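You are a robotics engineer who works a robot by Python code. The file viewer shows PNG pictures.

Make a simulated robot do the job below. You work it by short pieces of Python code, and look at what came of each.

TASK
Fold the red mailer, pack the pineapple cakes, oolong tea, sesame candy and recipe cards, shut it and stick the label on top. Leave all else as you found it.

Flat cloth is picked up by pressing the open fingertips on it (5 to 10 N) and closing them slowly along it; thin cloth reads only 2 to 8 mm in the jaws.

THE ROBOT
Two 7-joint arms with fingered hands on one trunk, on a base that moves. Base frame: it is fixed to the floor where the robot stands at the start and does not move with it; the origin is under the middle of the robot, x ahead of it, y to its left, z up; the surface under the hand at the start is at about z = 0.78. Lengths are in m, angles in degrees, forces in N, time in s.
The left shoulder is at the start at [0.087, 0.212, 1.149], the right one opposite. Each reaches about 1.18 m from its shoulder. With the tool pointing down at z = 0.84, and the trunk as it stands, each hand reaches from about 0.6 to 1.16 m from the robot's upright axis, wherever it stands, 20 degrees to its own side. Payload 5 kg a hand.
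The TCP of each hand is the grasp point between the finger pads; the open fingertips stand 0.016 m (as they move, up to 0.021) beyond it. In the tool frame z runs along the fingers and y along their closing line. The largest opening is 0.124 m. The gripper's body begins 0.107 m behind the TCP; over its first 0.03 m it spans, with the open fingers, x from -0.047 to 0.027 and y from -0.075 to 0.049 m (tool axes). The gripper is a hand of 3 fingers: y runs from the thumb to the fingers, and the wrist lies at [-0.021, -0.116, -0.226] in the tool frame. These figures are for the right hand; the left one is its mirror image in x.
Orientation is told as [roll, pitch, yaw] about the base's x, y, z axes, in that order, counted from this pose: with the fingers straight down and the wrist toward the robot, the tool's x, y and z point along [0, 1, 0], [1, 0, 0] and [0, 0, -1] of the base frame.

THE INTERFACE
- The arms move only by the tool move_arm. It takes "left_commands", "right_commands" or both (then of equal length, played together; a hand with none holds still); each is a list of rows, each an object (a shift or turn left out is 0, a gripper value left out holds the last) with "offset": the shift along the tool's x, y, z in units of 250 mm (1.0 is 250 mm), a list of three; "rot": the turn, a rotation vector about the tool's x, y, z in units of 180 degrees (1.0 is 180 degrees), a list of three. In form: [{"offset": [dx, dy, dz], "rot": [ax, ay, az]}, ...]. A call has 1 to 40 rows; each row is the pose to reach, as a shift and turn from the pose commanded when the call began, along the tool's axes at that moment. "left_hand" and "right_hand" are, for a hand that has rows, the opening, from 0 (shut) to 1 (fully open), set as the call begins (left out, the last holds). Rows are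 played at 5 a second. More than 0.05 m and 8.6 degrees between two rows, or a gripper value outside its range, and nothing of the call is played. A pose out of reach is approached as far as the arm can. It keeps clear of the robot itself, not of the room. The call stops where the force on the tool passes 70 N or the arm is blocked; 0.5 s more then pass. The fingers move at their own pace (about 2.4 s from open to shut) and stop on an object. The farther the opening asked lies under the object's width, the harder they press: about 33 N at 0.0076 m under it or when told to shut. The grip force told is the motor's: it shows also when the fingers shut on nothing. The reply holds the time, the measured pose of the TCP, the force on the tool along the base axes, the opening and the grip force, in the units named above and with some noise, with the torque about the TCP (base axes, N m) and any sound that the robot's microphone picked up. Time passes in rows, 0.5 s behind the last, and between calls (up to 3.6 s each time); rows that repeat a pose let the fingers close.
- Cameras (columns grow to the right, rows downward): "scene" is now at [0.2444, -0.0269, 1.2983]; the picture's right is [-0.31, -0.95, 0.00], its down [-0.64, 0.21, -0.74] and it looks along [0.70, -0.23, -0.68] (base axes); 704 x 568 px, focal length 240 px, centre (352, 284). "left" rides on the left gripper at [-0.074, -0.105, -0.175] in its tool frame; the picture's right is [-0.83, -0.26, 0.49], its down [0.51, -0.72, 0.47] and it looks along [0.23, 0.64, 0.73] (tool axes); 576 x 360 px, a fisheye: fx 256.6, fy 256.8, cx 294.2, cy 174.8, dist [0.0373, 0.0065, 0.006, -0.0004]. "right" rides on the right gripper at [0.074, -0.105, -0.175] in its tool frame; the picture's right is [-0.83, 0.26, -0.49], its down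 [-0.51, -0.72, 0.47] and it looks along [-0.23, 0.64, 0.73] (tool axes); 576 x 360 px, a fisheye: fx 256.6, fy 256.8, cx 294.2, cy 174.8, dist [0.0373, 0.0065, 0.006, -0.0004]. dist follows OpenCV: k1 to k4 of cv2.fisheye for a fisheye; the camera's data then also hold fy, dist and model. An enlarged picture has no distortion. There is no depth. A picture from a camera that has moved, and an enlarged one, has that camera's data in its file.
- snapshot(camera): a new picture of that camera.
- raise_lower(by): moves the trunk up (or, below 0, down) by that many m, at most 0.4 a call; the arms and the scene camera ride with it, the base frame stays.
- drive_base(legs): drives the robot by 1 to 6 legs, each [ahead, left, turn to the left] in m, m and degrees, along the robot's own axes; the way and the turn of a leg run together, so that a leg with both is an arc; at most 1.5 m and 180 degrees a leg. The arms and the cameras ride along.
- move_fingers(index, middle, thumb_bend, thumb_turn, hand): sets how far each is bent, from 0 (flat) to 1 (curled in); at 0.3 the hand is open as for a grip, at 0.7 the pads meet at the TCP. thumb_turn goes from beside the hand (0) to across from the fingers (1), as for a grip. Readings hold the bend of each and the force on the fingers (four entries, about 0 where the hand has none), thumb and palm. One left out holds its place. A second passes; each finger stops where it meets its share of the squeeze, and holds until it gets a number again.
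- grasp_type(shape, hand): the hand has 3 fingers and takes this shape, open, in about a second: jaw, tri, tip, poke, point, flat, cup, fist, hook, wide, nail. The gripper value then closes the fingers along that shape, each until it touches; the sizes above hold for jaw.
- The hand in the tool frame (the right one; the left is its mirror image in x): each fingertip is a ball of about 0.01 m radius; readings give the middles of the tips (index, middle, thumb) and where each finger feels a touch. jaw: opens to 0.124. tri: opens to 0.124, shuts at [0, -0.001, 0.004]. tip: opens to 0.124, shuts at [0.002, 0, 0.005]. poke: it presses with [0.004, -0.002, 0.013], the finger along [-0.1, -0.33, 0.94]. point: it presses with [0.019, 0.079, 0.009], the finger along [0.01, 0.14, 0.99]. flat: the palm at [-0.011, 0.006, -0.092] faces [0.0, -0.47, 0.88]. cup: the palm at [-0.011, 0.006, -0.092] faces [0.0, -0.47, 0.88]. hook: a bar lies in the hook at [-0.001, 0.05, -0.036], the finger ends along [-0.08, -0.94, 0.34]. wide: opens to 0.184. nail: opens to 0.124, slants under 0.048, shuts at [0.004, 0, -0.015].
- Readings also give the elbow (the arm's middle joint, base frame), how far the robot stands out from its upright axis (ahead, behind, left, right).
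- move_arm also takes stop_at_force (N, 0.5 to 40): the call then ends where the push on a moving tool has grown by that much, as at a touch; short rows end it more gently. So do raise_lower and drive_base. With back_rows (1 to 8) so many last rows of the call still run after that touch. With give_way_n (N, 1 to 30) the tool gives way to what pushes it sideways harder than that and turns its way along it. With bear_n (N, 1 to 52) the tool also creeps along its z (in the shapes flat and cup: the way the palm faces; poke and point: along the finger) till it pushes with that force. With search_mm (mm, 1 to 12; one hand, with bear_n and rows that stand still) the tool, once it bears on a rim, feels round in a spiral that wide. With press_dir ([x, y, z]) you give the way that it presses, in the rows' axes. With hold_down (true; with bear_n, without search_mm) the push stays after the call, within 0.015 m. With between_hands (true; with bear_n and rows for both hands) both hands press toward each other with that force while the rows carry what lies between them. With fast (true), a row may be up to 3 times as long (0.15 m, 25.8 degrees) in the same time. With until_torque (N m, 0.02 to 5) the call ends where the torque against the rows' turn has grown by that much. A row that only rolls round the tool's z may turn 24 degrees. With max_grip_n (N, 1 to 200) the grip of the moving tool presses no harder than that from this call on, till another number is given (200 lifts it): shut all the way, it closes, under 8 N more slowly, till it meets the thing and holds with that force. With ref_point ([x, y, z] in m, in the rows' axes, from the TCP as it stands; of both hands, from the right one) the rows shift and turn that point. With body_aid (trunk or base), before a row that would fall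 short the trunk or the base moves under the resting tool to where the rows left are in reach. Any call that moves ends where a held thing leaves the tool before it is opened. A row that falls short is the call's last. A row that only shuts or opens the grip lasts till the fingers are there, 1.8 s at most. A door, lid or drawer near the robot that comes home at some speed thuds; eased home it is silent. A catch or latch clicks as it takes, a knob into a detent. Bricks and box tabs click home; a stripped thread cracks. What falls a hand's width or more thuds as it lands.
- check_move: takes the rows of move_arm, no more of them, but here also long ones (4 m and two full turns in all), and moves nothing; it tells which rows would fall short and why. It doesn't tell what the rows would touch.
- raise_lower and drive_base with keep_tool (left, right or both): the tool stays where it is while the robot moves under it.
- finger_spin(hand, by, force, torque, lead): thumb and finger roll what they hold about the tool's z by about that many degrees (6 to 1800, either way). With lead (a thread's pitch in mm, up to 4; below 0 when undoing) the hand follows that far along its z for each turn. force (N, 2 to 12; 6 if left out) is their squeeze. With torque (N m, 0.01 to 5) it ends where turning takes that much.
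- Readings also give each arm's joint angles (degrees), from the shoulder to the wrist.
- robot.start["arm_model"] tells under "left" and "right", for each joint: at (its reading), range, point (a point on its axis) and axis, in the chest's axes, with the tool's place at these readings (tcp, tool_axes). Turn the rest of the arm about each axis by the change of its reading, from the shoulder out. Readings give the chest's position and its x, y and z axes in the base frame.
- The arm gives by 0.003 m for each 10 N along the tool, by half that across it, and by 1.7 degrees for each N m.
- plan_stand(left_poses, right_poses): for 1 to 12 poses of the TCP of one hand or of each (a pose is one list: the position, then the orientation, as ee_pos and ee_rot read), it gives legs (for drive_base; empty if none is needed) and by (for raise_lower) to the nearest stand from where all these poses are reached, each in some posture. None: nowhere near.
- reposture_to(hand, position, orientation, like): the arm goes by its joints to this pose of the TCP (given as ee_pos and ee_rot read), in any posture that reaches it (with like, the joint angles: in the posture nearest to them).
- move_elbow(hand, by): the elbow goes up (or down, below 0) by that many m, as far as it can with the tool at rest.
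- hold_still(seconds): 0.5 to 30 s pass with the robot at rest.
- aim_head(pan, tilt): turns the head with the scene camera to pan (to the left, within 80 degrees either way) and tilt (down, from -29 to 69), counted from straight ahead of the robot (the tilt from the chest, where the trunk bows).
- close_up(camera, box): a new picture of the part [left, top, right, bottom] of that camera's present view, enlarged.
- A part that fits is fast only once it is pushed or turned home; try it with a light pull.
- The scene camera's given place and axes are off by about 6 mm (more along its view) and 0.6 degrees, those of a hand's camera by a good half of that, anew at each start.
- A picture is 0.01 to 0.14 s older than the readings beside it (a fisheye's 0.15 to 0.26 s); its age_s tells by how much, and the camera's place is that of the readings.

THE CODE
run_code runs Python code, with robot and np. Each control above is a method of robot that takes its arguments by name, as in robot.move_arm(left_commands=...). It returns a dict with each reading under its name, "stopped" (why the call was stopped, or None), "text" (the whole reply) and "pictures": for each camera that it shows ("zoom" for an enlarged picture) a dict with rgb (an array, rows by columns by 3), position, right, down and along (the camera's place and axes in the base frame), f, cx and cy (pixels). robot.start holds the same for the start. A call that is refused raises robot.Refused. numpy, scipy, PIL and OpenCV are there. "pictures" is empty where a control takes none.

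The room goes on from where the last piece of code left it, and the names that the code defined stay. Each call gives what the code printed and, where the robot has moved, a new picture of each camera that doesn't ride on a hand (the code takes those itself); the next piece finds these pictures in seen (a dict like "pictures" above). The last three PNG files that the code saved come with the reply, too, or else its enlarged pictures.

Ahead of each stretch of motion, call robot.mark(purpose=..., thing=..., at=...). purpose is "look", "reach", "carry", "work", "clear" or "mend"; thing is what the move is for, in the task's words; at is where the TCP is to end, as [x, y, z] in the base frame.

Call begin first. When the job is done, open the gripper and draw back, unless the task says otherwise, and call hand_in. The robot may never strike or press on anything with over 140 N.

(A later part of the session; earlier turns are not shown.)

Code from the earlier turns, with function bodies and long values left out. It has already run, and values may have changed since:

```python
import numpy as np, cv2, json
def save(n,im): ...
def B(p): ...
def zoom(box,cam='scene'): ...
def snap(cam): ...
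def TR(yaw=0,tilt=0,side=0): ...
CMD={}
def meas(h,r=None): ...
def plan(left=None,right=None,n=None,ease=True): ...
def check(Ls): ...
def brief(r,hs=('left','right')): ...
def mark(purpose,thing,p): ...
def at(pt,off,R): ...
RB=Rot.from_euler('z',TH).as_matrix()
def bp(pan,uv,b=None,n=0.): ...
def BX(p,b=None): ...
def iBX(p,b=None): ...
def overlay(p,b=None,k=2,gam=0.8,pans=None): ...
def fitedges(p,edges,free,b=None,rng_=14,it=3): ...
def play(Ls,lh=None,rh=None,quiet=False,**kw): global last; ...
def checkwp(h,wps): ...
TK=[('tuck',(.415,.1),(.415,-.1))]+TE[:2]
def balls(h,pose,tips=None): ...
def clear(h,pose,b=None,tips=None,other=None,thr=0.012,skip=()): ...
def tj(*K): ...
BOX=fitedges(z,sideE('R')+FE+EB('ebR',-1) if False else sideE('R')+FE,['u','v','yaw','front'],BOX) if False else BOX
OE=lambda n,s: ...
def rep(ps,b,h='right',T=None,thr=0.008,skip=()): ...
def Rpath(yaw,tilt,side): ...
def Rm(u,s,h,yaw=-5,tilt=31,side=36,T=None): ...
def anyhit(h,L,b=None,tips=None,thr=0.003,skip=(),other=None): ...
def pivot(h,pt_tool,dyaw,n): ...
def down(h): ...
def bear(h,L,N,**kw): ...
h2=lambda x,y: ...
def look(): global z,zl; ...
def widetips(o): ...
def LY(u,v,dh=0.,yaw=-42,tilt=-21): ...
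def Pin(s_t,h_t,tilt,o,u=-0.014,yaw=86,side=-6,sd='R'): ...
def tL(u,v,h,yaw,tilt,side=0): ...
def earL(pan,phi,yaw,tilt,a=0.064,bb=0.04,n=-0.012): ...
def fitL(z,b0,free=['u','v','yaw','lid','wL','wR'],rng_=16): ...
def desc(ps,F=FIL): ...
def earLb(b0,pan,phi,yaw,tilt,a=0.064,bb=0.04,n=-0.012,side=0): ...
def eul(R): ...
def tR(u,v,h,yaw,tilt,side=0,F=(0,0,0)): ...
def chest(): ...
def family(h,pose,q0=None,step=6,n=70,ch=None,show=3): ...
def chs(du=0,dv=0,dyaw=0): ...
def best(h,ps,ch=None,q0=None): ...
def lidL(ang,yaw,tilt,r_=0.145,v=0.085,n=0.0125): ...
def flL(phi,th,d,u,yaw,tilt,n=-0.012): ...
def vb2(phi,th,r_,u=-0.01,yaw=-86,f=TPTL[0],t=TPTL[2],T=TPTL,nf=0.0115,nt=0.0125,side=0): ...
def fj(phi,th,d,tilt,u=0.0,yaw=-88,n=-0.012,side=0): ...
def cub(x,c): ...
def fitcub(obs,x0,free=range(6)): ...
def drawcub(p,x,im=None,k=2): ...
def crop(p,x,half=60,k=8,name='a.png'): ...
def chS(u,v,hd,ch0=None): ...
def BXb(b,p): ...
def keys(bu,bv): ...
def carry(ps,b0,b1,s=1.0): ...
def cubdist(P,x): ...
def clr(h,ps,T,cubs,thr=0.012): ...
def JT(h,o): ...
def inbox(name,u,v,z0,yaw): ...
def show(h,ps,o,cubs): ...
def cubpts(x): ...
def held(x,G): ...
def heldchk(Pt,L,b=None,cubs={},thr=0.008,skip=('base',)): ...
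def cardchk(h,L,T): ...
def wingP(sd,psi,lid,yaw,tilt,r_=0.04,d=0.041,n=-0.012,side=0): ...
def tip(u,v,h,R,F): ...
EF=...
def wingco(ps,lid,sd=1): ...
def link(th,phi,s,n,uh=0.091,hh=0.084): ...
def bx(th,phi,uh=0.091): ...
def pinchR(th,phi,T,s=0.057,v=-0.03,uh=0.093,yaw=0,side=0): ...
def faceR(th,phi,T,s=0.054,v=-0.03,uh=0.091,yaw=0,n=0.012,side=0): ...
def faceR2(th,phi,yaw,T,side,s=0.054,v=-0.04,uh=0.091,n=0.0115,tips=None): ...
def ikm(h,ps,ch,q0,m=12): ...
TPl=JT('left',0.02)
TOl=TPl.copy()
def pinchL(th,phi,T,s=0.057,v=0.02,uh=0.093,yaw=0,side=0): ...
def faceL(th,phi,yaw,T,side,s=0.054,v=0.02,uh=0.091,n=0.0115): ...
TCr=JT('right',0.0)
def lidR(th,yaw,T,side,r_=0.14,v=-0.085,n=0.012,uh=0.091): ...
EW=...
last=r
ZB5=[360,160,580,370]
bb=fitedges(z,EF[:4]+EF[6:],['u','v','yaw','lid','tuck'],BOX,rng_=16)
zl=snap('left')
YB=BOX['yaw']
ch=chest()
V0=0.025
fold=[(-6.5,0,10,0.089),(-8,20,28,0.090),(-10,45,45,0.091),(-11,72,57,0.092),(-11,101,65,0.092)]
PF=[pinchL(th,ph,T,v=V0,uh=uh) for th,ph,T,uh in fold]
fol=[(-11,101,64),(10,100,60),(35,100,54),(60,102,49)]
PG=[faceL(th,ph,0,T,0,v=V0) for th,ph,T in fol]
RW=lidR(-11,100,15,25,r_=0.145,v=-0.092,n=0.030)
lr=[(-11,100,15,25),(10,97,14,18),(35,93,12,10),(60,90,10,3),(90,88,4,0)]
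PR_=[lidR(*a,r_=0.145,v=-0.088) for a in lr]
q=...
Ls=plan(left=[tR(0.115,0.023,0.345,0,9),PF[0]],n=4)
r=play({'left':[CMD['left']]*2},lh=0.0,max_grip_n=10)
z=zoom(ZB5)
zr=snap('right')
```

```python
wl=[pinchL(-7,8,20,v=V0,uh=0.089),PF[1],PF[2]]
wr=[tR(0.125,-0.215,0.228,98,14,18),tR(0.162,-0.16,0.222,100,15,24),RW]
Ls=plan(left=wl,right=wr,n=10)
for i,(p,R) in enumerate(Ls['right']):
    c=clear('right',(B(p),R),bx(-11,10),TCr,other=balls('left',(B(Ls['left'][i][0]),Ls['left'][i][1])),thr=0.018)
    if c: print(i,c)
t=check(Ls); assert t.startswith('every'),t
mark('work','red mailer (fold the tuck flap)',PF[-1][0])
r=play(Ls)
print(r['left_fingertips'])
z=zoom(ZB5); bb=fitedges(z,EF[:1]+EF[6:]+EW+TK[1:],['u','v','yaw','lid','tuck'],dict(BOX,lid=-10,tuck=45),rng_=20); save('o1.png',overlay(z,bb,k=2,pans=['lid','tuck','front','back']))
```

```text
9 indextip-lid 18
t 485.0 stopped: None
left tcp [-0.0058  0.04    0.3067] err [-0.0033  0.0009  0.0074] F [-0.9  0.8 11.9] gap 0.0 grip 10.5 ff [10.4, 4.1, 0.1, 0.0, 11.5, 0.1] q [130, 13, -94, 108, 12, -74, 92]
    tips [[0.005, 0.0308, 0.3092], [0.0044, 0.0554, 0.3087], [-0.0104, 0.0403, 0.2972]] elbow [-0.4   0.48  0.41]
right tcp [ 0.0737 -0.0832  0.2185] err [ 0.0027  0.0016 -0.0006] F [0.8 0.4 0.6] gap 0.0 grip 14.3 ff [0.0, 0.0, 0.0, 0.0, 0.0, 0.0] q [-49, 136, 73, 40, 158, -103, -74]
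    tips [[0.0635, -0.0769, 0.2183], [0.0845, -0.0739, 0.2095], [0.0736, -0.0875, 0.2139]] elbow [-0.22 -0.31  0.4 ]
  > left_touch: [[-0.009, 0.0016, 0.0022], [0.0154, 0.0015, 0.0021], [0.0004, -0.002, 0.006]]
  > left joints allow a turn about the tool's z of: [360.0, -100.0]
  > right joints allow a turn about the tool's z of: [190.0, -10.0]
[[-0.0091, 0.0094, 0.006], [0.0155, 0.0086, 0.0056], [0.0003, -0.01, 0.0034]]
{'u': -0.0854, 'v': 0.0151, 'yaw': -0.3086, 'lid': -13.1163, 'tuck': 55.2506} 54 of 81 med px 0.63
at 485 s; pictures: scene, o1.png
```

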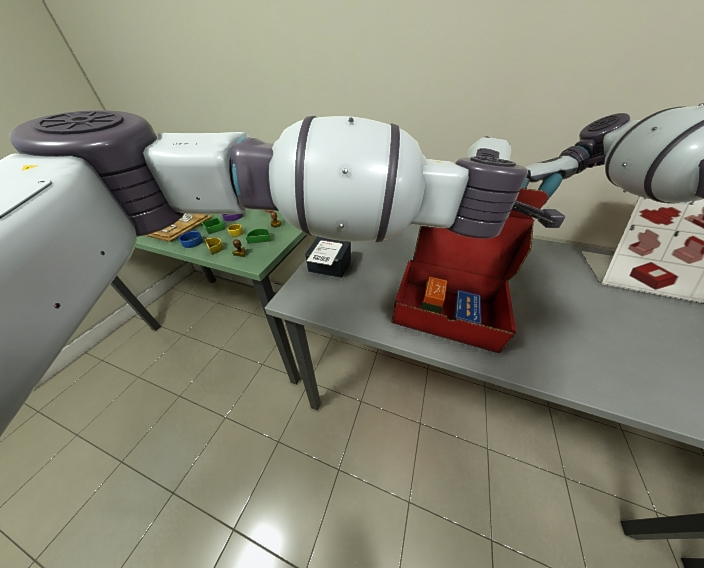

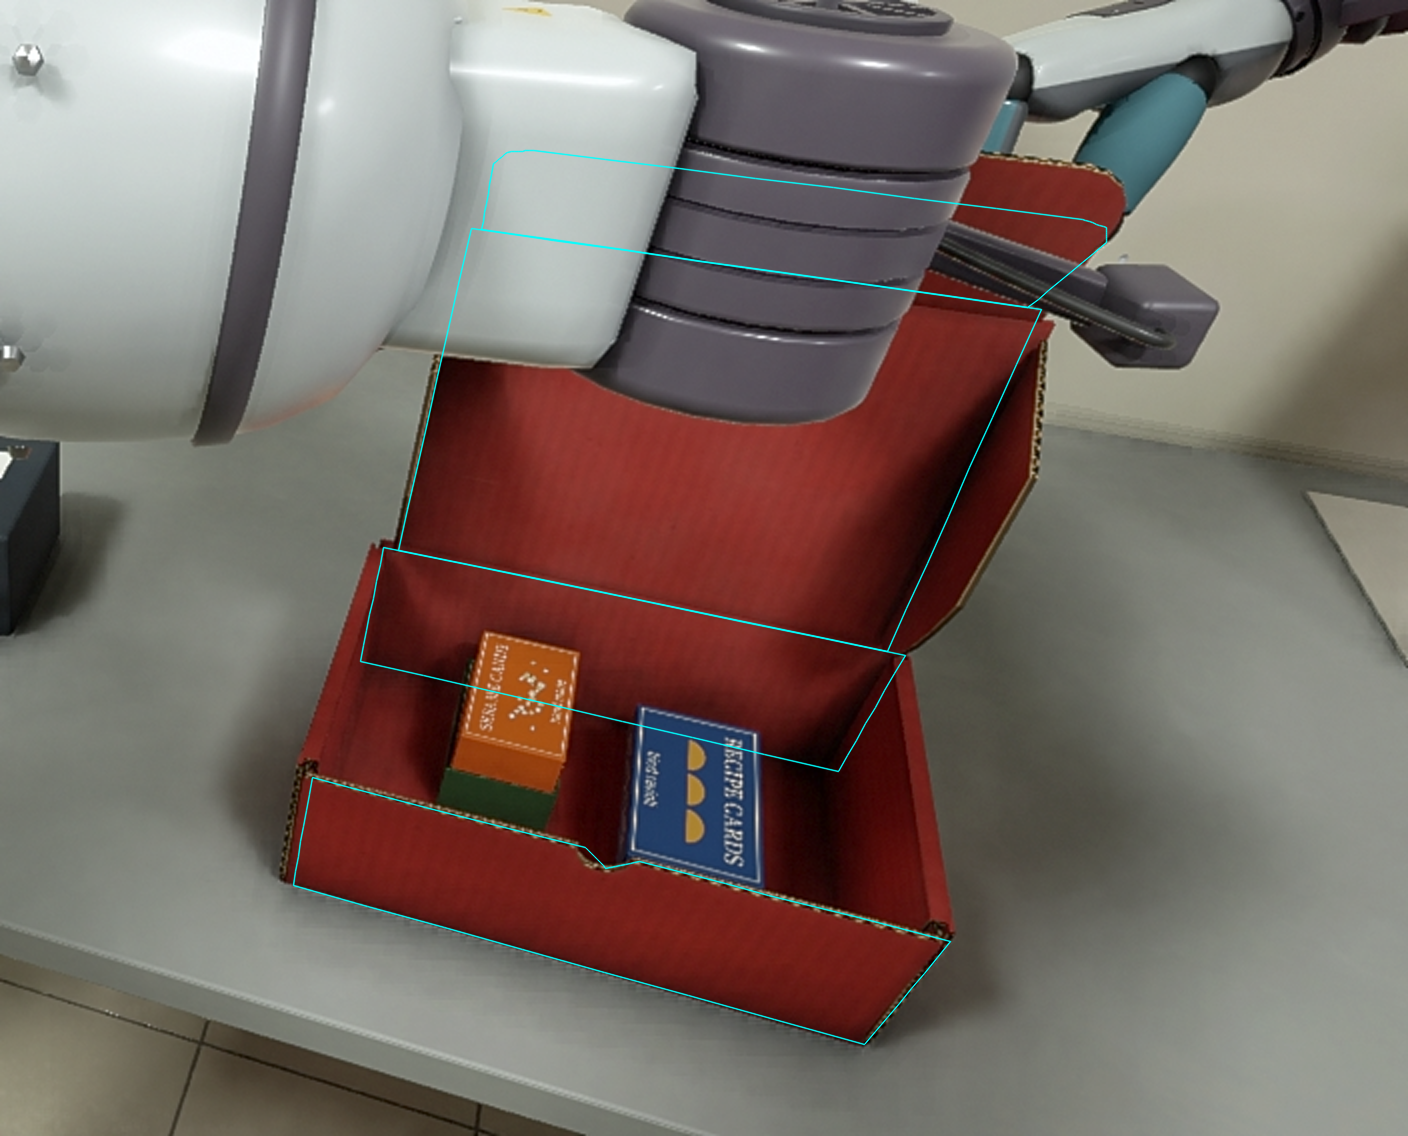

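```python
print('torque',np.round(np.array(r['left_ft_torque'])@RB,3),eul(meas('left')[1]))
b1=fitedges(z,[('tuck',(0.415,-0.07),(0.415,-0.1)),('tuck',(0.375,-0.115),(0.4,-0.115)),('wR',(0.243,-0.193),(0.306,-0.193)),('wR',(0.306,-0.193),(0.332,-0.12)),('wR',(0.2,-0.167),(0.22,-0.181))],['lid','tuck'],dict(BOX,v=0.0155,lid=-5,tuck=25,wR=95),rng_=20)
zl=snap('left'); zr=snap('right')
save('o1.png',overlay(z,b1,k=1,pans=['lid','tuck','wR','back'])); save('o2.png',overlay(zl,b1,k=2,pans=['lid','tuck','wR','wL','back'])); save('o3.png',overlay(zr,b1,k=2,pans=['lid','tuck','wR','back','outR']))
```

```text
torque [-0.029  0.172  0.03 ] [-0.3 45.1 -0.4]
{'lid': -9.9062, 'tuck': 34.3226} 45 of 45 med px 1.19
at 487 s; pictures: o1.png, o2.png, o3.png
```

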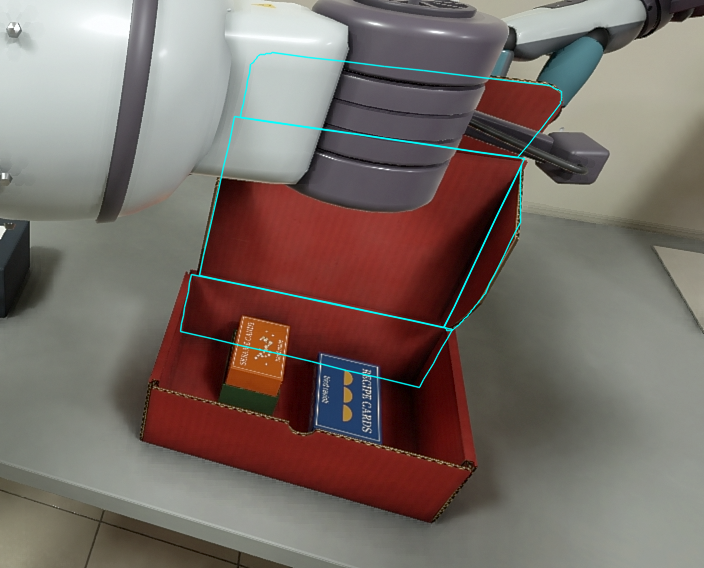

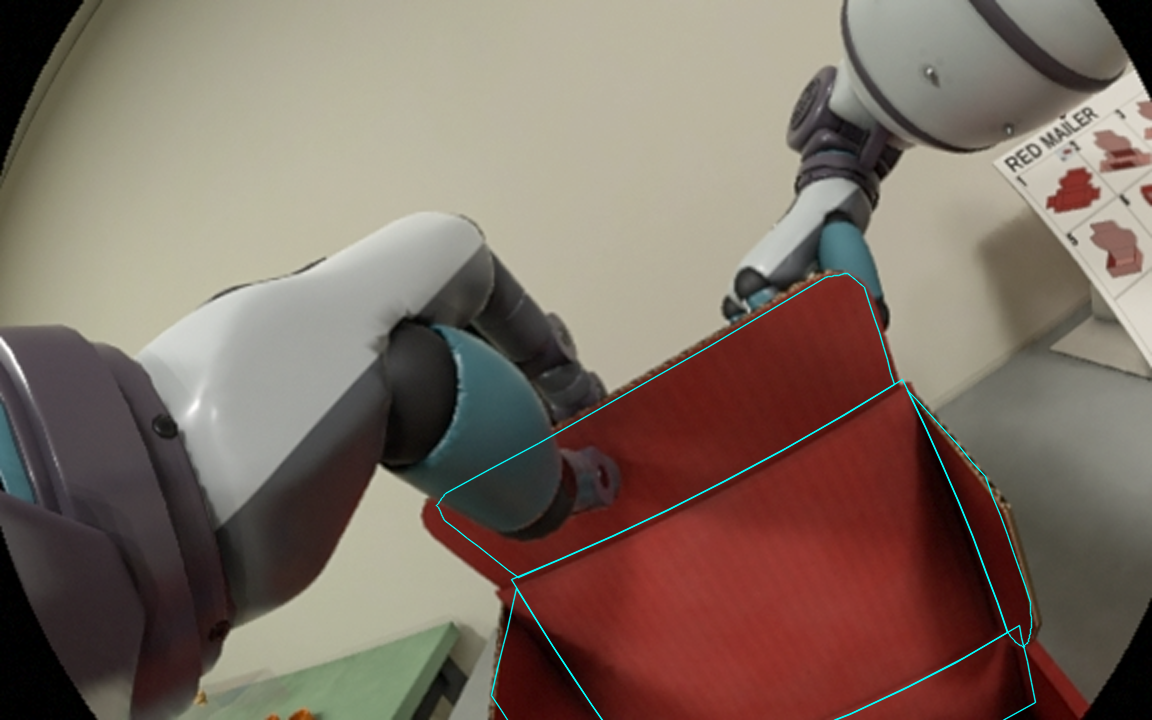

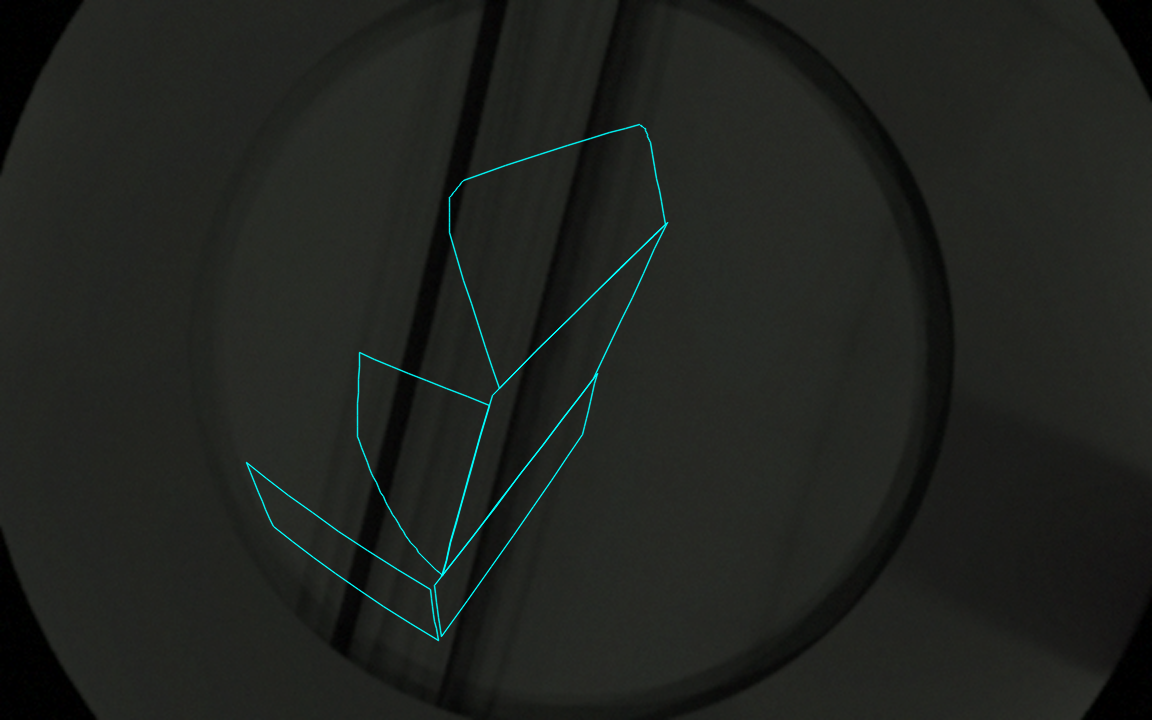

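```python
r=robot.hold_still(seconds=0.6); last=r; brief(r)
print('torque',np.round(np.array(r['left_ft_torque'])@RB,3),np.round(np.array(r['right_ft_torque'])@RB,3),eul(meas('left')[1]),r['left_fingertips'])
print(iBX(B(meas('left')[0])),iBX(B(CMD['left'][0])))
z2=zoom([490,175,560,290]); save('o1.png',cv2.resize(z2['rgb'],None,fx=1.6,fy=1.6,interpolation=cv2.INTER_CUBIC))
```

```text
t 489.9 stopped: None
left tcp [-0.0058  0.0388  0.3056] err [-0.0033 -0.0004  0.0063] F [-1.9  0.8 10.3] gap 0.0 grip 9.5 ff [9.6, 4.1, 0.0, 0.0, 10.9, 0.1] q [130, 13, -94, 108, 12, -74, 92]
    tips [[0.005, 0.0305, 0.3074], [0.0044, 0.055, 0.3079], [-0.0104, 0.0391, 0.2961]] elbow [-0.4   0.48  0.41]
right tcp [ 0.0738 -0.0828  0.2189] err [ 0.0028  0.002  -0.0002] F [-0.3 -0.3  0.4] gap 0.0 grip 13.6 ff [0.0, 0.1, 0.1, 0.0, 0.0, 0.1] q [-49, 136, 73, 40, 158, -103, -74]
    tips [[0.0636, -0.0765, 0.2187], [0.0846, -0.0735, 0.2099], [0.0737, -0.0871, 0.2144]] elbow [-0.22 -0.31  0.4 ]
  > left_mean force: [-1.48, 0.54, 9.95]
  > left_touch: [[-0.0092, 0.0018, 0.002], [0.0163, 0.002, 0.0025], [-0.0004, -0.0035, 0.0057]]
  > right_mean force: [-0.11, 0.16, -0.04]
torque [-0.058  0.097  0.06 ] [-0.002 -0.01   0.01 ] [-0.4 45.1 -0.3] [[-0.0081, 0.0089, 0.0064], [0.0163, 0.0087, 0.0054], [0.0003, -0.01, 0.0034]]
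[0.08101141 0.02260916 0.3056    ] [0.08429706 0.023      0.29932135]
at 490 s; pictures: scene, o1.png
```

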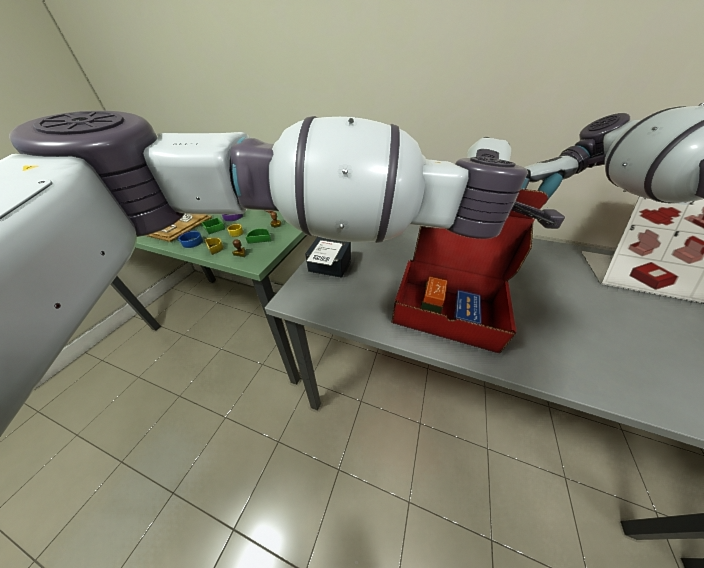

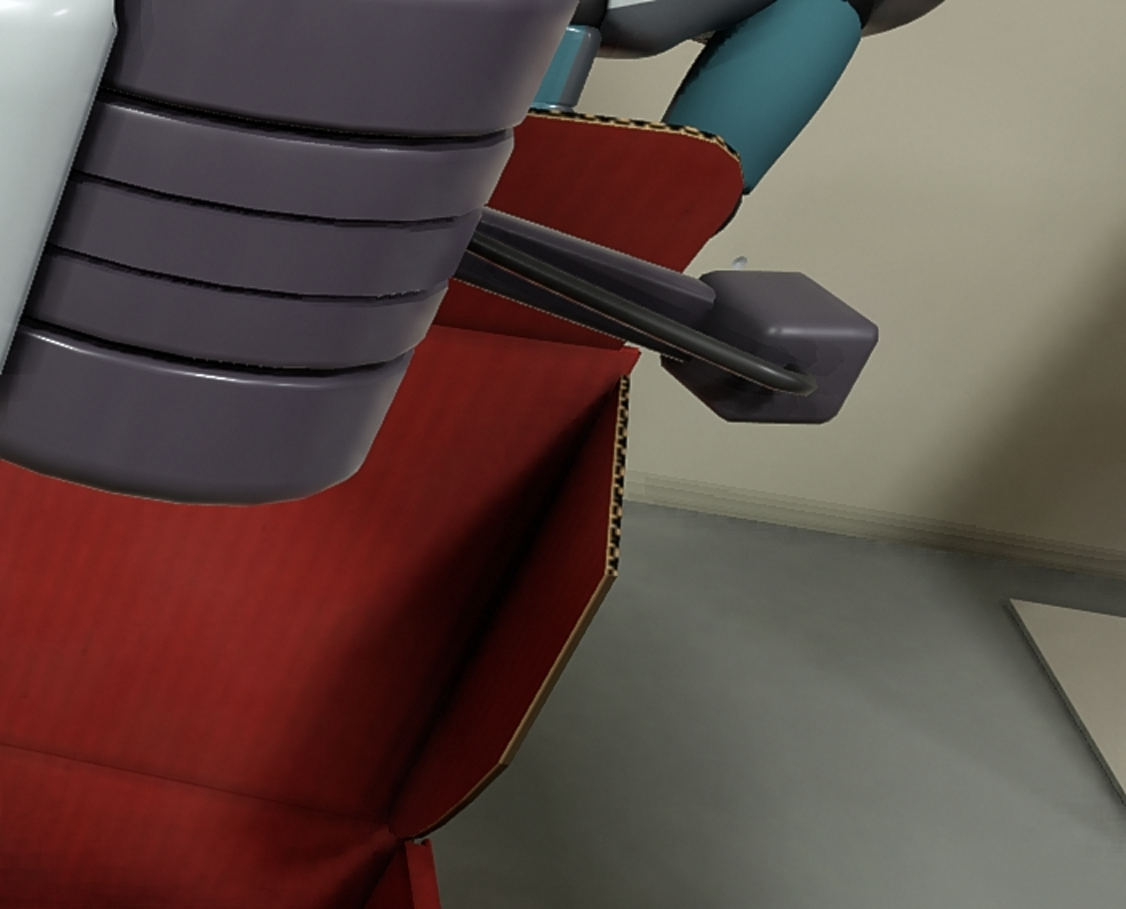

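```python
wl=[pinchL(-6,42,48,v=V0,uh=0.090),pinchL(-6,62,56,v=V0,uh=0.090)]
RW2=lidR(-6,98,15,20,r_=0.145,v=-0.092,n=0.028)
print([np.round(iBX(w[0]),4) for w in wl],np.round(iBX(RW2[0]),4),clear('right',RW2,bx(-10,50),TCr,thr=0.02))
Ls=plan(left=wl,right=[RW2],n=5)
t=check(Ls); assert t.startswith('every'),t
mark('work','red mailer (fold the tuck flap)',wl[-1][0])
r=play(Ls)
print('torque',np.round(np.array(r['left_ft_torque'])@RB,3),r['left_fingertips'])
z=zoom(ZB5); b1=fitedges(z,[('tuck',(0.415,-0.07),(0.415,-0.1)),('tuck',(0.375,-0.115),(0.4,-0.115)),('wR',(0.243,-0.193),(0.306,-0.193)),('wR',(0.306,-0.193),(0.332,-0.12)),('wR',(0.2,-0.167),(0.22,-0.181))],['lid','tuck'],dict(BOX,v=0.0155,lid=-7,tuck=60,wR=95),rng_=20)
zl=snap('left'); save('o1.png',overlay(z,b1,k=1,pans=['lid','tuck','wR','back'])); save('o2.png',overlay(zl,b1,k=2,pans=['lid','tuck','wR','wL','back']))
```

```text
[array([0.0707, 0.023 , 0.3002]), array([0.0566, 0.023 , 0.2855])] [ 0.1446 -0.1008  0.2246] indextip-lid 6, index-lid 7, thumbtip-lid 17, index-tuck 7, indextip-tuck 7, thumbtip-wR 19
t 493.8 stopped: None
left tcp [-0.0337  0.0392  0.2909] err [-0.0035 -0.0002  0.0054] F [-1.4  3.2  7.9] gap 0.0 grip 10.3 ff [9.0, 4.1, 0.0, 0.0, 7.6, 0.1] q [125, 13, -98, 113, -6, -80, 99]
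    tips [[-0.0244, 0.0298, 0.2936], [-0.0253, 0.055, 0.2945], [-0.0371, 0.0387, 0.2806]] elbow [-0.4   0.49  0.38]
right tcp [ 0.0565 -0.0845  0.2252] err [-0.      0.0008  0.0006] F [0.5 0.3 0.3] gap 0.0 grip 14.3 ff [0.0, 0.0, 0.0, 0.1, 0.1, 0.0] q [-47, 129, 73, 54, 156, -92, -72]
    tips [[0.0467, -0.0775, 0.2243], [0.0684, -0.0757, 0.2173], [0.0565, -0.0887, 0.2206]] elbow [-0.24 -0.36  0.41]
  > left_touch: [[-0.0087, 0.0003, 0.0051], [0.0159, 0.0012, 0.0039], [-0.0001, -0.0023, 0.0034]]
  > left joints allow a turn about the tool's z of: [360.0, -60.0]
  > right joints allow a turn about the tool's z of: [200.0, -30.0]
torque [ 0.015 -0.024  0.   ] [[-0.0093, 0.0074, 0.0063], [0.0159, 0.0076, 0.0048], [-0.0004, -0.0105, 0.0029]]
{'lid': -7.0328, 'tuck': 60.7095} 42 of 45 med px 1.36
at 494 s; pictures: scene, o1.png, o2.png
```

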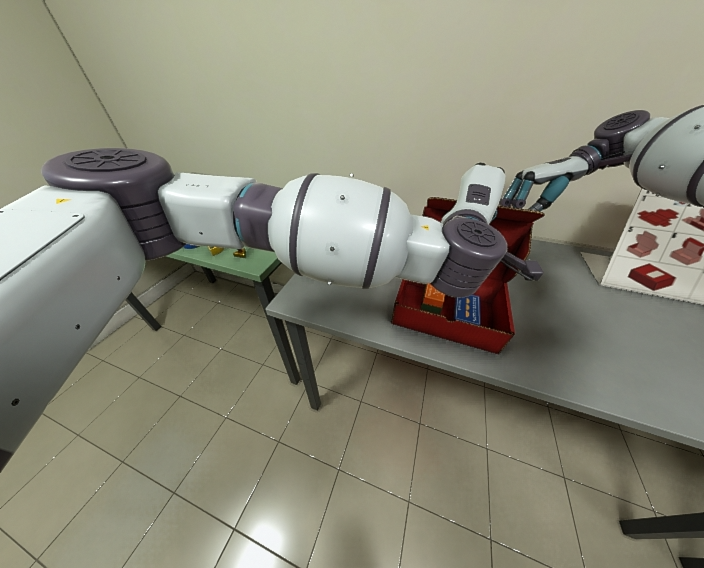

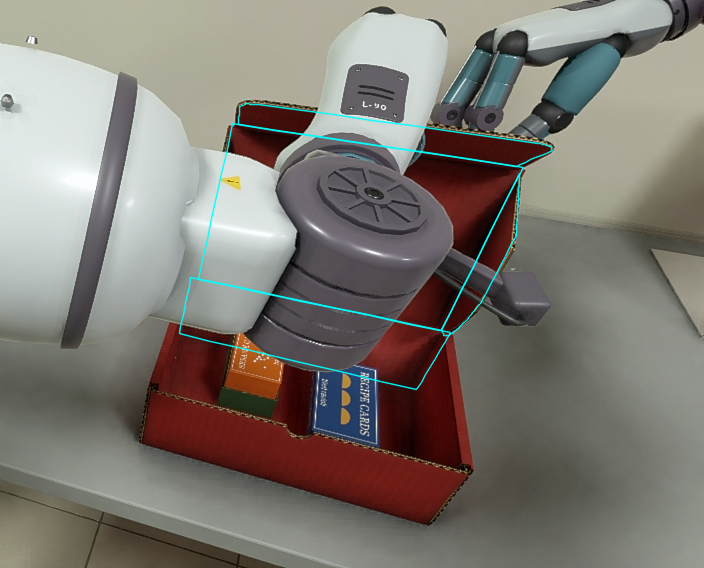

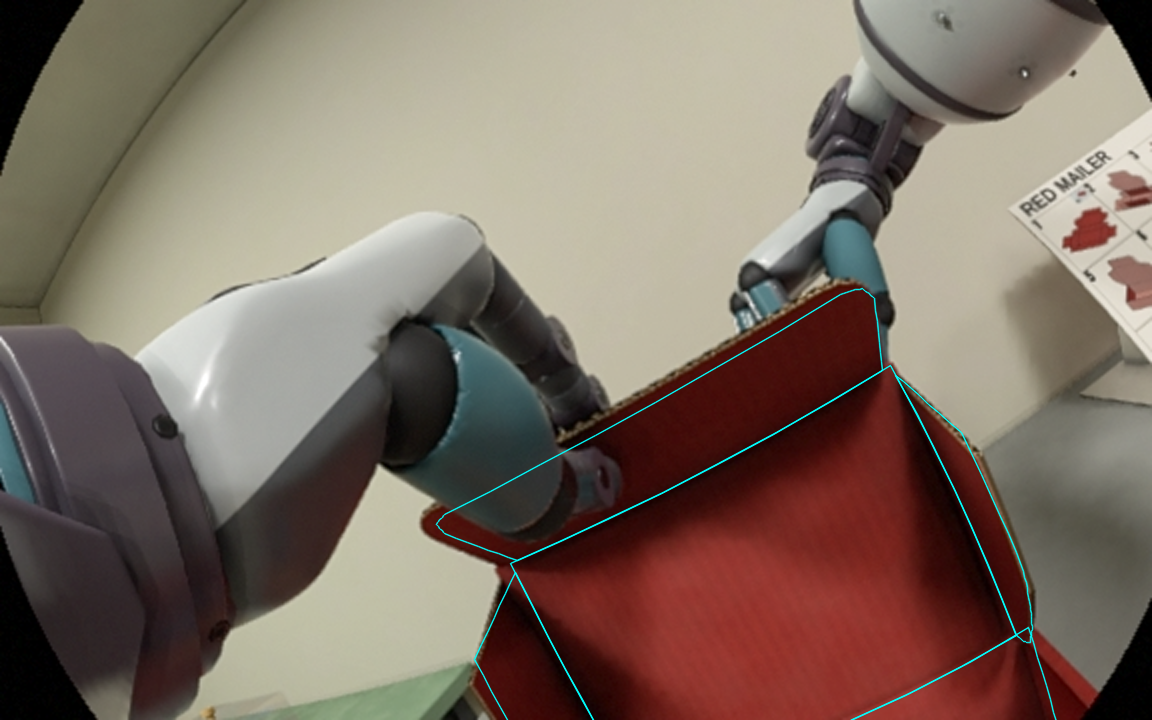

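```python
EB=[('base',(-0.0875,0.12),(-0.0875,-0.12)),('outL',(-0.08,0.214),(-0.01,0.214)),('front',(-0.09,0.133),(-0.165,0.133)),('outR',(-0.08,-0.2155),(0.06,-0.2155)),('front',(-0.09,-0.133),(-0.165,-0.133))]
b0=fitedges(z,EB,['u','v','yaw'],BOX,rng_=14)
ch=chest(); T1=JT('right',1.0); print(T1)
q0=np.array(last['right_joint angles'],float)
for o,v in ((1.0,-0.03),(0.0,0.01)):
  T_=JT('right',o)
  for yaw,T,sd in ((87,0,12),(87,0,20),(87,10,15),(87,-8,15),(95,0,15)):
    R=TR(YB+yaw,T,sd); ps=(at(BX([0.104,v,0.066]),[T_[0][0],0,0.004],R),R)
    q,e=ikm('right',ps,ch,q0,m=8)
    print(o,yaw,T,sd,np.round(q).astype(int).tolist(),round(e),np.round([iBX(ps[0]+RB.T@R@t) for t in T_],3).tolist(),clear('right',ps,bx(-3,100,0.093),T_,thr=0.008))
```

```text
{'u': -0.0816, 'v': 0.0194, 'yaw': 2.4609} 39 of 45 med px 0.86
[[ 0.0087  0.071   0.0033]
 [-0.0154  0.0724  0.0051]
 [ 0.     -0.0715  0.0015]]
1.0 87 0 12 [-46, 126, 61, 78, 141, -58, -59] 0 [[0.108, 0.041, 0.067], [0.131, 0.041, 0.06], [0.109, -0.102, 0.067]] indextip-back 4, thumbtip-back 5, index-back 5, thumb-back 6, camera-lid -4, index-lid 5, indextip-lid 5, thumb-lid 6, thumbtip-lid 7, palm-lid 7, camera-tuck 0, camera-wR -2
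1.0 87 0 20 [-48, 129, 62, 71, 147, -66, -60] 0 [[0.108, 0.041, 0.067], [0.13, 0.041, 0.057], [0.109, -0.102, 0.065]] indextip-back 4, thumbtip-back 5, camera-lid 3, indextip-lid 7, index-lid 8, camera-tuck 7, camera-wR 6
1.0 87 10 15 [-50, 125, 64, 75, 152, -60, -69] 0 [[0.108, 0.04, 0.079], [0.131, 0.041, 0.071], [0.109, -0.101, 0.054]] indextip-back 3, thumbtip-back 6, thumb-back 7, indextip-lid 4, index-lid 5
1.0 87 -8 15 [-46, 130, 62, 75, 136, -64, -52] 0 [[0.108, 0.04, 0.057], [0.131, 0.039, 0.049], [0.109, -0.101, 0.076]] thumbtip-back 4, indextip-back 5, index-back 7, camera-lid 2, thumbtip-lid 6, thumb-lid 6, index-lid 7, camera-tuck 1
1.0 95 0 15 [-48, 130, 63, 71, 144, -68, -66] 0 [[0.098, 0.041, 0.067], [0.121, 0.044, 0.059], [0.119, -0.1, 0.066]] indextip-back -6, index-back -3, index-lid -4, indextip-lid -4, camera-lid 2, camera-tuck 6, camera-wR 5
0.0 87 0 12 [-46, 129, 62, 77, 141, -57, -57] 0 [[0.104, 0.02, 0.065], [0.128, 0.019, 0.06], [0.111, -0.001, 0.064]] indextip-back 0, index-back 1, thumb-back 7, thumbtip-back 7, camera-lid -12, index-lid 1, indextip-lid 2, thumb-lid 5, palm-lid 6, thumbtip-lid 8, camera-tuck -13
0.0 87 0 20 [-49, 132, 64, 70, 146, -65, -57] 0 [[0.104, 0.02, 0.065], [0.127, 0.019, 0.057], [0.111, -0.001, 0.063]] indextip-back 0, index-back 4, thumbtip-back 7, camera-lid -7, index-lid 4, indextip-lid 4, camera-tuck -7, camera-wR 6
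0.0 87 10 15 [-51, 127, 65, 75, 152, -57, -66] 0 [[0.104, 0.02, 0.067], [0.127, 0.02, 0.061], [0.111, -0.001, 0.062]] indextip-back 0, index-back 3, thumbtip-back 7, thumb-back 8, camera-lid -10, index-lid 2, indextip-lid 2, camera-tuck -2, camera-wR -11
0.0 87 -8 15 [-47, 133, 63, 74, 136, -63, -49] 0 [[0.104, 0.02, 0.064], [0.127, 0.018, 0.058], [0.111, -0.002, 0.065]] indextip-back 1, index-back 3, thumbtip-back 7, thumb-back 7, camera-lid 2, index-lid 3, indextip-lid 3, thumb-lid 7, camera-tuck 1
0.0 95 0 15 [-49, 133, 65, 71, 143, -66, -63] 0 [[0.103, 0.02, 0.065], [0.126, 0.022, 0.059], [0.113, -0.0, 0.064]] indextip-back -1, index-back 0, camera-lid -8, index-lid 0, indextip-lid 1, palm-lid 8, camera-tuck -8, camera-wR 4
at 494 s; pictures: none, as the robot has not moved
```

```python
z=zoom([380,245,540,374]); b0=fitedges(z,EB,['u','v','yaw'],BOX,rng_=20); b0=fitedges(z,EB,['u','v','yaw'],b0,rng_=8)
save('o1.png',np.vstack([overlay(z,b0,k=1,pans=['front','outL','outR','spR','base']),overlay(z,BOX,k=1,pans=['front','outL','outR','spR','base'])])); print(np.round(B(z['position']),4),last['chest position'])
```

```text
{'u': -0.0858, 'v': 0.0178, 'yaw': -0.7327} 27 of 45 med px 0.22
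{'u': -0.0858, 'v': 0.0178, 'yaw': -0.7352} 27 of 45 med px 0.26
[-0.5851  0.1119  0.5154] [-0.0096, -0.2413, 1.1581]
at 496 s; pictures: o1.png
```

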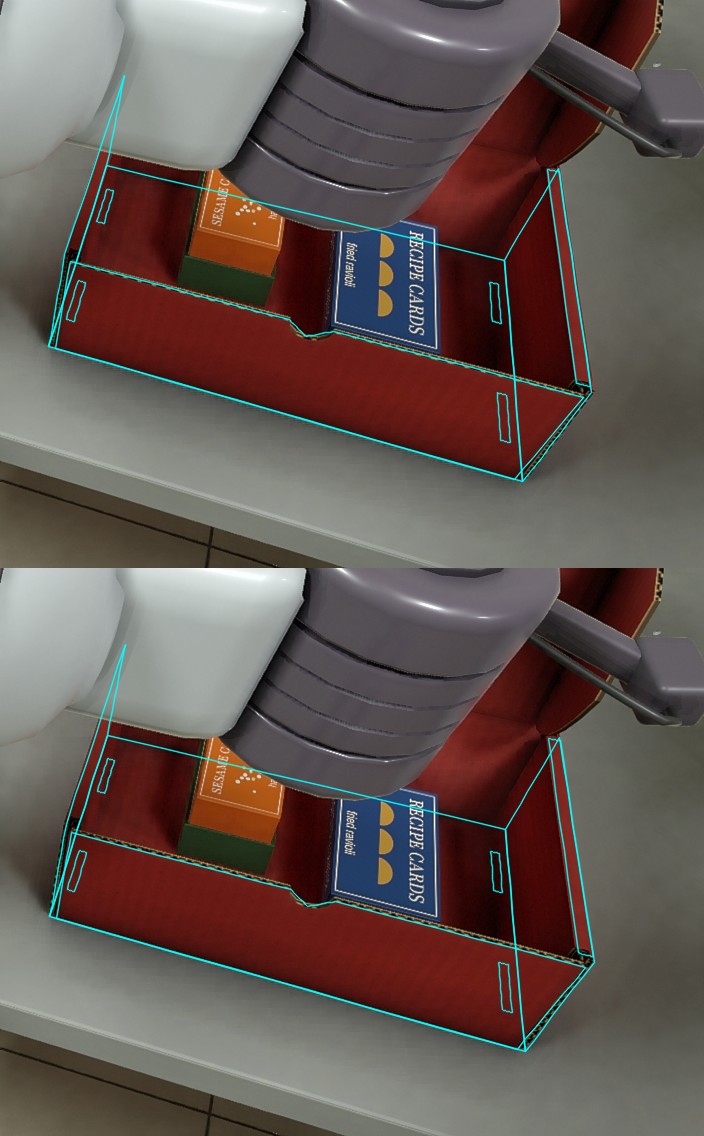

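```python
BOX.update(u=-0.0862,v=0.0175,yaw=-0.7); YB=BOX['yaw']
wl=[pinchL(-3,78,62,v=V0,uh=0.091),pinchL(1,100,71,v=V0,uh=0.091)]
wl=[(p+np.array([0.001,0,-0.003]),R) for p,R in wl]
T1=JT('right',1.0)
def backR(yaw,T,sd,u=0.101,v=-0.03,h=0.066):
    R=TR(YB+yaw,T,sd); return at(BX([u,v,h]),[0.0087,0,0.004],R),R
for a in ((87,0,20),(87,0,24),(87,5,20)):
  for th in (-3,1,10):
    ps=backR(*a,u=0.112); print(a,th,clear('right',ps,bx(th,100,0.093),T1,thr=0.02))
print(checkwp('left',wl+[pinchL(10,100,78,v=V0,uh=0.091)]))
print(clear('left',wl[-1],bx(1,100),TPl,thr=0.015)); print(clear('left',pinchL(10,100,78,v=V0,uh=0.091),bx(10,100),TPl,thr=0.03))
```

```text
(87, 0, 20) -3 indextip-back 12, thumbtip-back 13, index-back 16, thumb-back 17, camera-lid 6, indextip-lid 15, index-lid 16, thumbtip-lid 16, thumb-lid 17, camera-tuck 10, camera-wR 9
(87, 0, 20) 1 indextip-back 12, thumbtip-back 13, index-back 16, thumb-back 17, camera-lid 10, indextip-lid 15, index-lid 16, thumbtip-lid 16, thumb-lid 17, camera-tuck 13, camera-wR 13
(87, 0, 20) 10 indextip-back 12, thumbtip-back 13, index-back 16, thumb-back 17, indextip-lid 15, index-lid 16, thumbtip-lid 16, thumb-lid 17
(87, 0, 24) -3 indextip-back 12, thumbtip-back 13, index-back 18, thumb-back 18, camera-lid 11, indextip-lid 16, thumbtip-lid 17, index-lid 17, thumb-lid 18, camera-tuck 15, camera-wR 14
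(87, 0, 24) 1 indextip-back 12, thumbtip-back 13, index-back 18, thumb-back 18, indextip-lid 16, thumbtip-lid 17, index-lid 17, thumb-lid 18, camera-lid 18
(87, 0, 24) 10 indextip-back 12, thumbtip-back 13, index-back 18, thumb-back 18, indextip-lid 16, thumbtip-lid 17, index-lid 18, thumb-lid 18
(87, 5, 20) -3 indextip-back 12, thumbtip-back 13, thumb-back 17, index-back 17, indextip-lid 14, index-lid 15, thumb-lid 17, thumbtip-lid 18, camera-lid 19, camera-wR 19
(87, 5, 20) 1 indextip-back 12, thumbtip-back 13, thumb-back 17, index-back 17, indextip-lid 14, index-lid 16, thumb-lid 17, thumbtip-lid 18
(87, 5, 20) 10 indextip-back 12, thumbtip-back 13, thumb-back 17, index-back 17, indextip-lid 14, index-lid 17, thumb-lid 17, thumbtip-lid 18
every row is in reach
indextip-tuck -6, middletip-tuck -6, thumbtip-tuck 3, thumb-tuck 4, index-tuck 9, middle-tuck 13
indextip-tuck -3, middletip-tuck -3, thumbtip-tuck -1, thumb-tuck 1, index-tuck 12, middle-tuck 16
at 499 s; pictures: scene
```

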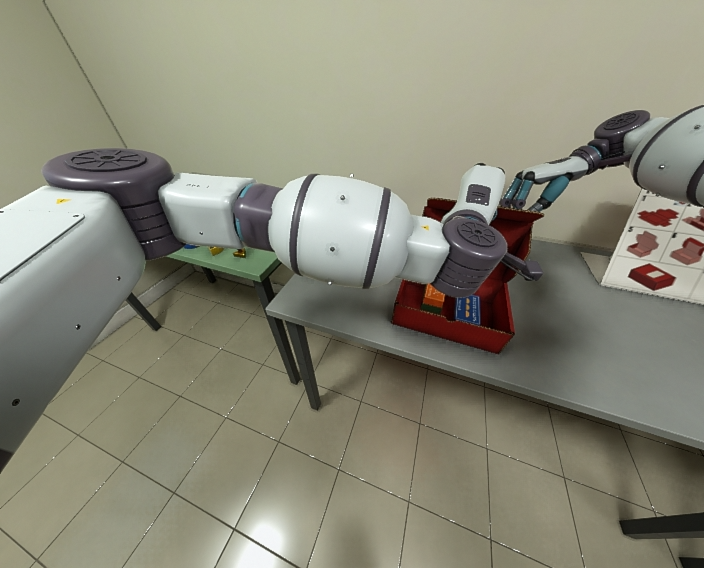

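```python
pb=backR(87,6,22,u=0.114,h=0.063)
wr=[tR(0.148,-0.075,0.16,93,10,22),pb]
Ls=plan(left=wl,right=wr,n=9)
for i,(p,R) in enumerate(Ls['right']):
    f=min(1,(i+1)*0.2/1.5); c=clear('right',(B(p),R),bx(-6+5*i/8,60+40*i/8,0.093),JT('right',f),other=balls('left',(B(Ls['left'][i][0]),Ls['left'][i][1])),thr=0.012)
    if c: print(i,c)
t=check(Ls); assert t.startswith('every'),t
mark('work','red mailer (fold the tuck flap)',wl[-1][0])
r=play(Ls,rh=1.0,max_grip_n=15)
r=robot.hold_still(seconds=0.5); last=r; brief(r)
print('torque',np.round(np.array(r['left_ft_torque'])@RB,3),r['left_fingertips'])
z=zoom(ZB5); zl=snap('left'); zr=snap('right'); b1=bx(1,98)
save('o1.png',overlay(z,b1,k=1,pans=['lid','tuck','wR','back'])); save('o2.png',overlay(zl,b1,k=2,pans=['lid','tuck','wR','wL','back']));  save('o3.png',overlay(zr,b1,k=2,pans=['lid','tuck','wR','outR','back']))
```

```text
t 502.9 stopped: None
left tcp [-0.0602  0.0399  0.2482] err [-0.0031 -0.0002  0.0086] F [-1.9  1.6 15.2] gap 0.0 grip 14.8 ff [20.0, 11.4, 0.0, 0.1, 16.9, 0.1] q [119, 13, -106, 114, -32, -87, 106]
    tips [[-0.0523, 0.0309, 0.2544], [-0.0527, 0.0558, 0.2553], [-0.0599, 0.0392, 0.2356]] elbow [-0.4   0.48  0.32]
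right tcp [ 0.0375 -0.0146  0.062 ] err [ 0.0005 -0.0001 -0.0014] F [ 0.  -0.2  0.3] gap 0.1214 grip 0.1 ff [0.0, 0.1, 0.1, 0.1, 0.0, 0.0] q [-54, 129, 68, 65, 151, -69, -64]
    tips [[0.033, 0.0569, 0.0697], [0.0545, 0.0566, 0.0594], [0.0325, -0.0864, 0.0525]] elbow [-0.24 -0.36  0.37]
  > left_touch: [[-0.0083, 0.0018, 0.0076], [0.0197, 0.0053, 0.0127], [-0.002, -0.0103, -0.0107]]
  > left joints allow a turn about the tool's z of: [120.0, -130.0]
  > right joints allow a turn about the tool's z of: [180.0, -50.0]
t 503.4 stopped: None
left tcp [-0.0598  0.0401  0.2479] err [-0.0028 -0.      0.0083] F [-1.   1.3 13.5] gap 0.0 grip 14.8 ff [21.4, 8.7, 0.0, 0.0, 16.6, 0.0] q [119, 13, -106, 114, -32, -87, 106]
    tips [[-0.0519, 0.0311, 0.2541], [-0.0524, 0.0545, 0.255], [-0.061, 0.0386, 0.2341]] elbow [-0.4   0.48  0.32]
right tcp [ 0.0375 -0.0149  0.0621] err [ 0.0005 -0.0003 -0.0013] F [ 0.5  0.2 -0.4] gap 0.1214 grip 0.0 ff [0.0, 0.0, 0.0, 0.1, 0.0, 0.0] q [-54, 129, 68, 65, 151, -69, -64]
    tips [[0.0332, 0.0567, 0.0698], [0.0547, 0.0564, 0.0595], [0.0324, -0.0866, 0.0526]] elbow [-0.24 -0.36  0.37]
  > left_mean force: [-2.32, 0.92, 13.34]
  > left_touch: [[-0.0095, 0.0023, 0.0086], [0.0193, 0.0043, 0.0126], [-0.0025, -0.0098, -0.0108]]
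  > right_mean force: [0.04, -0.5, 0.09]
torque [-0.005 -0.597  0.03 ] [[-0.0089, 0.0083, 0.0059], [0.0144, 0.009, 0.0047], [-0.0015, -0.0135, 0.003]]
at 503 s; pictures: scene, o1.png, o2.png, o3.png
```

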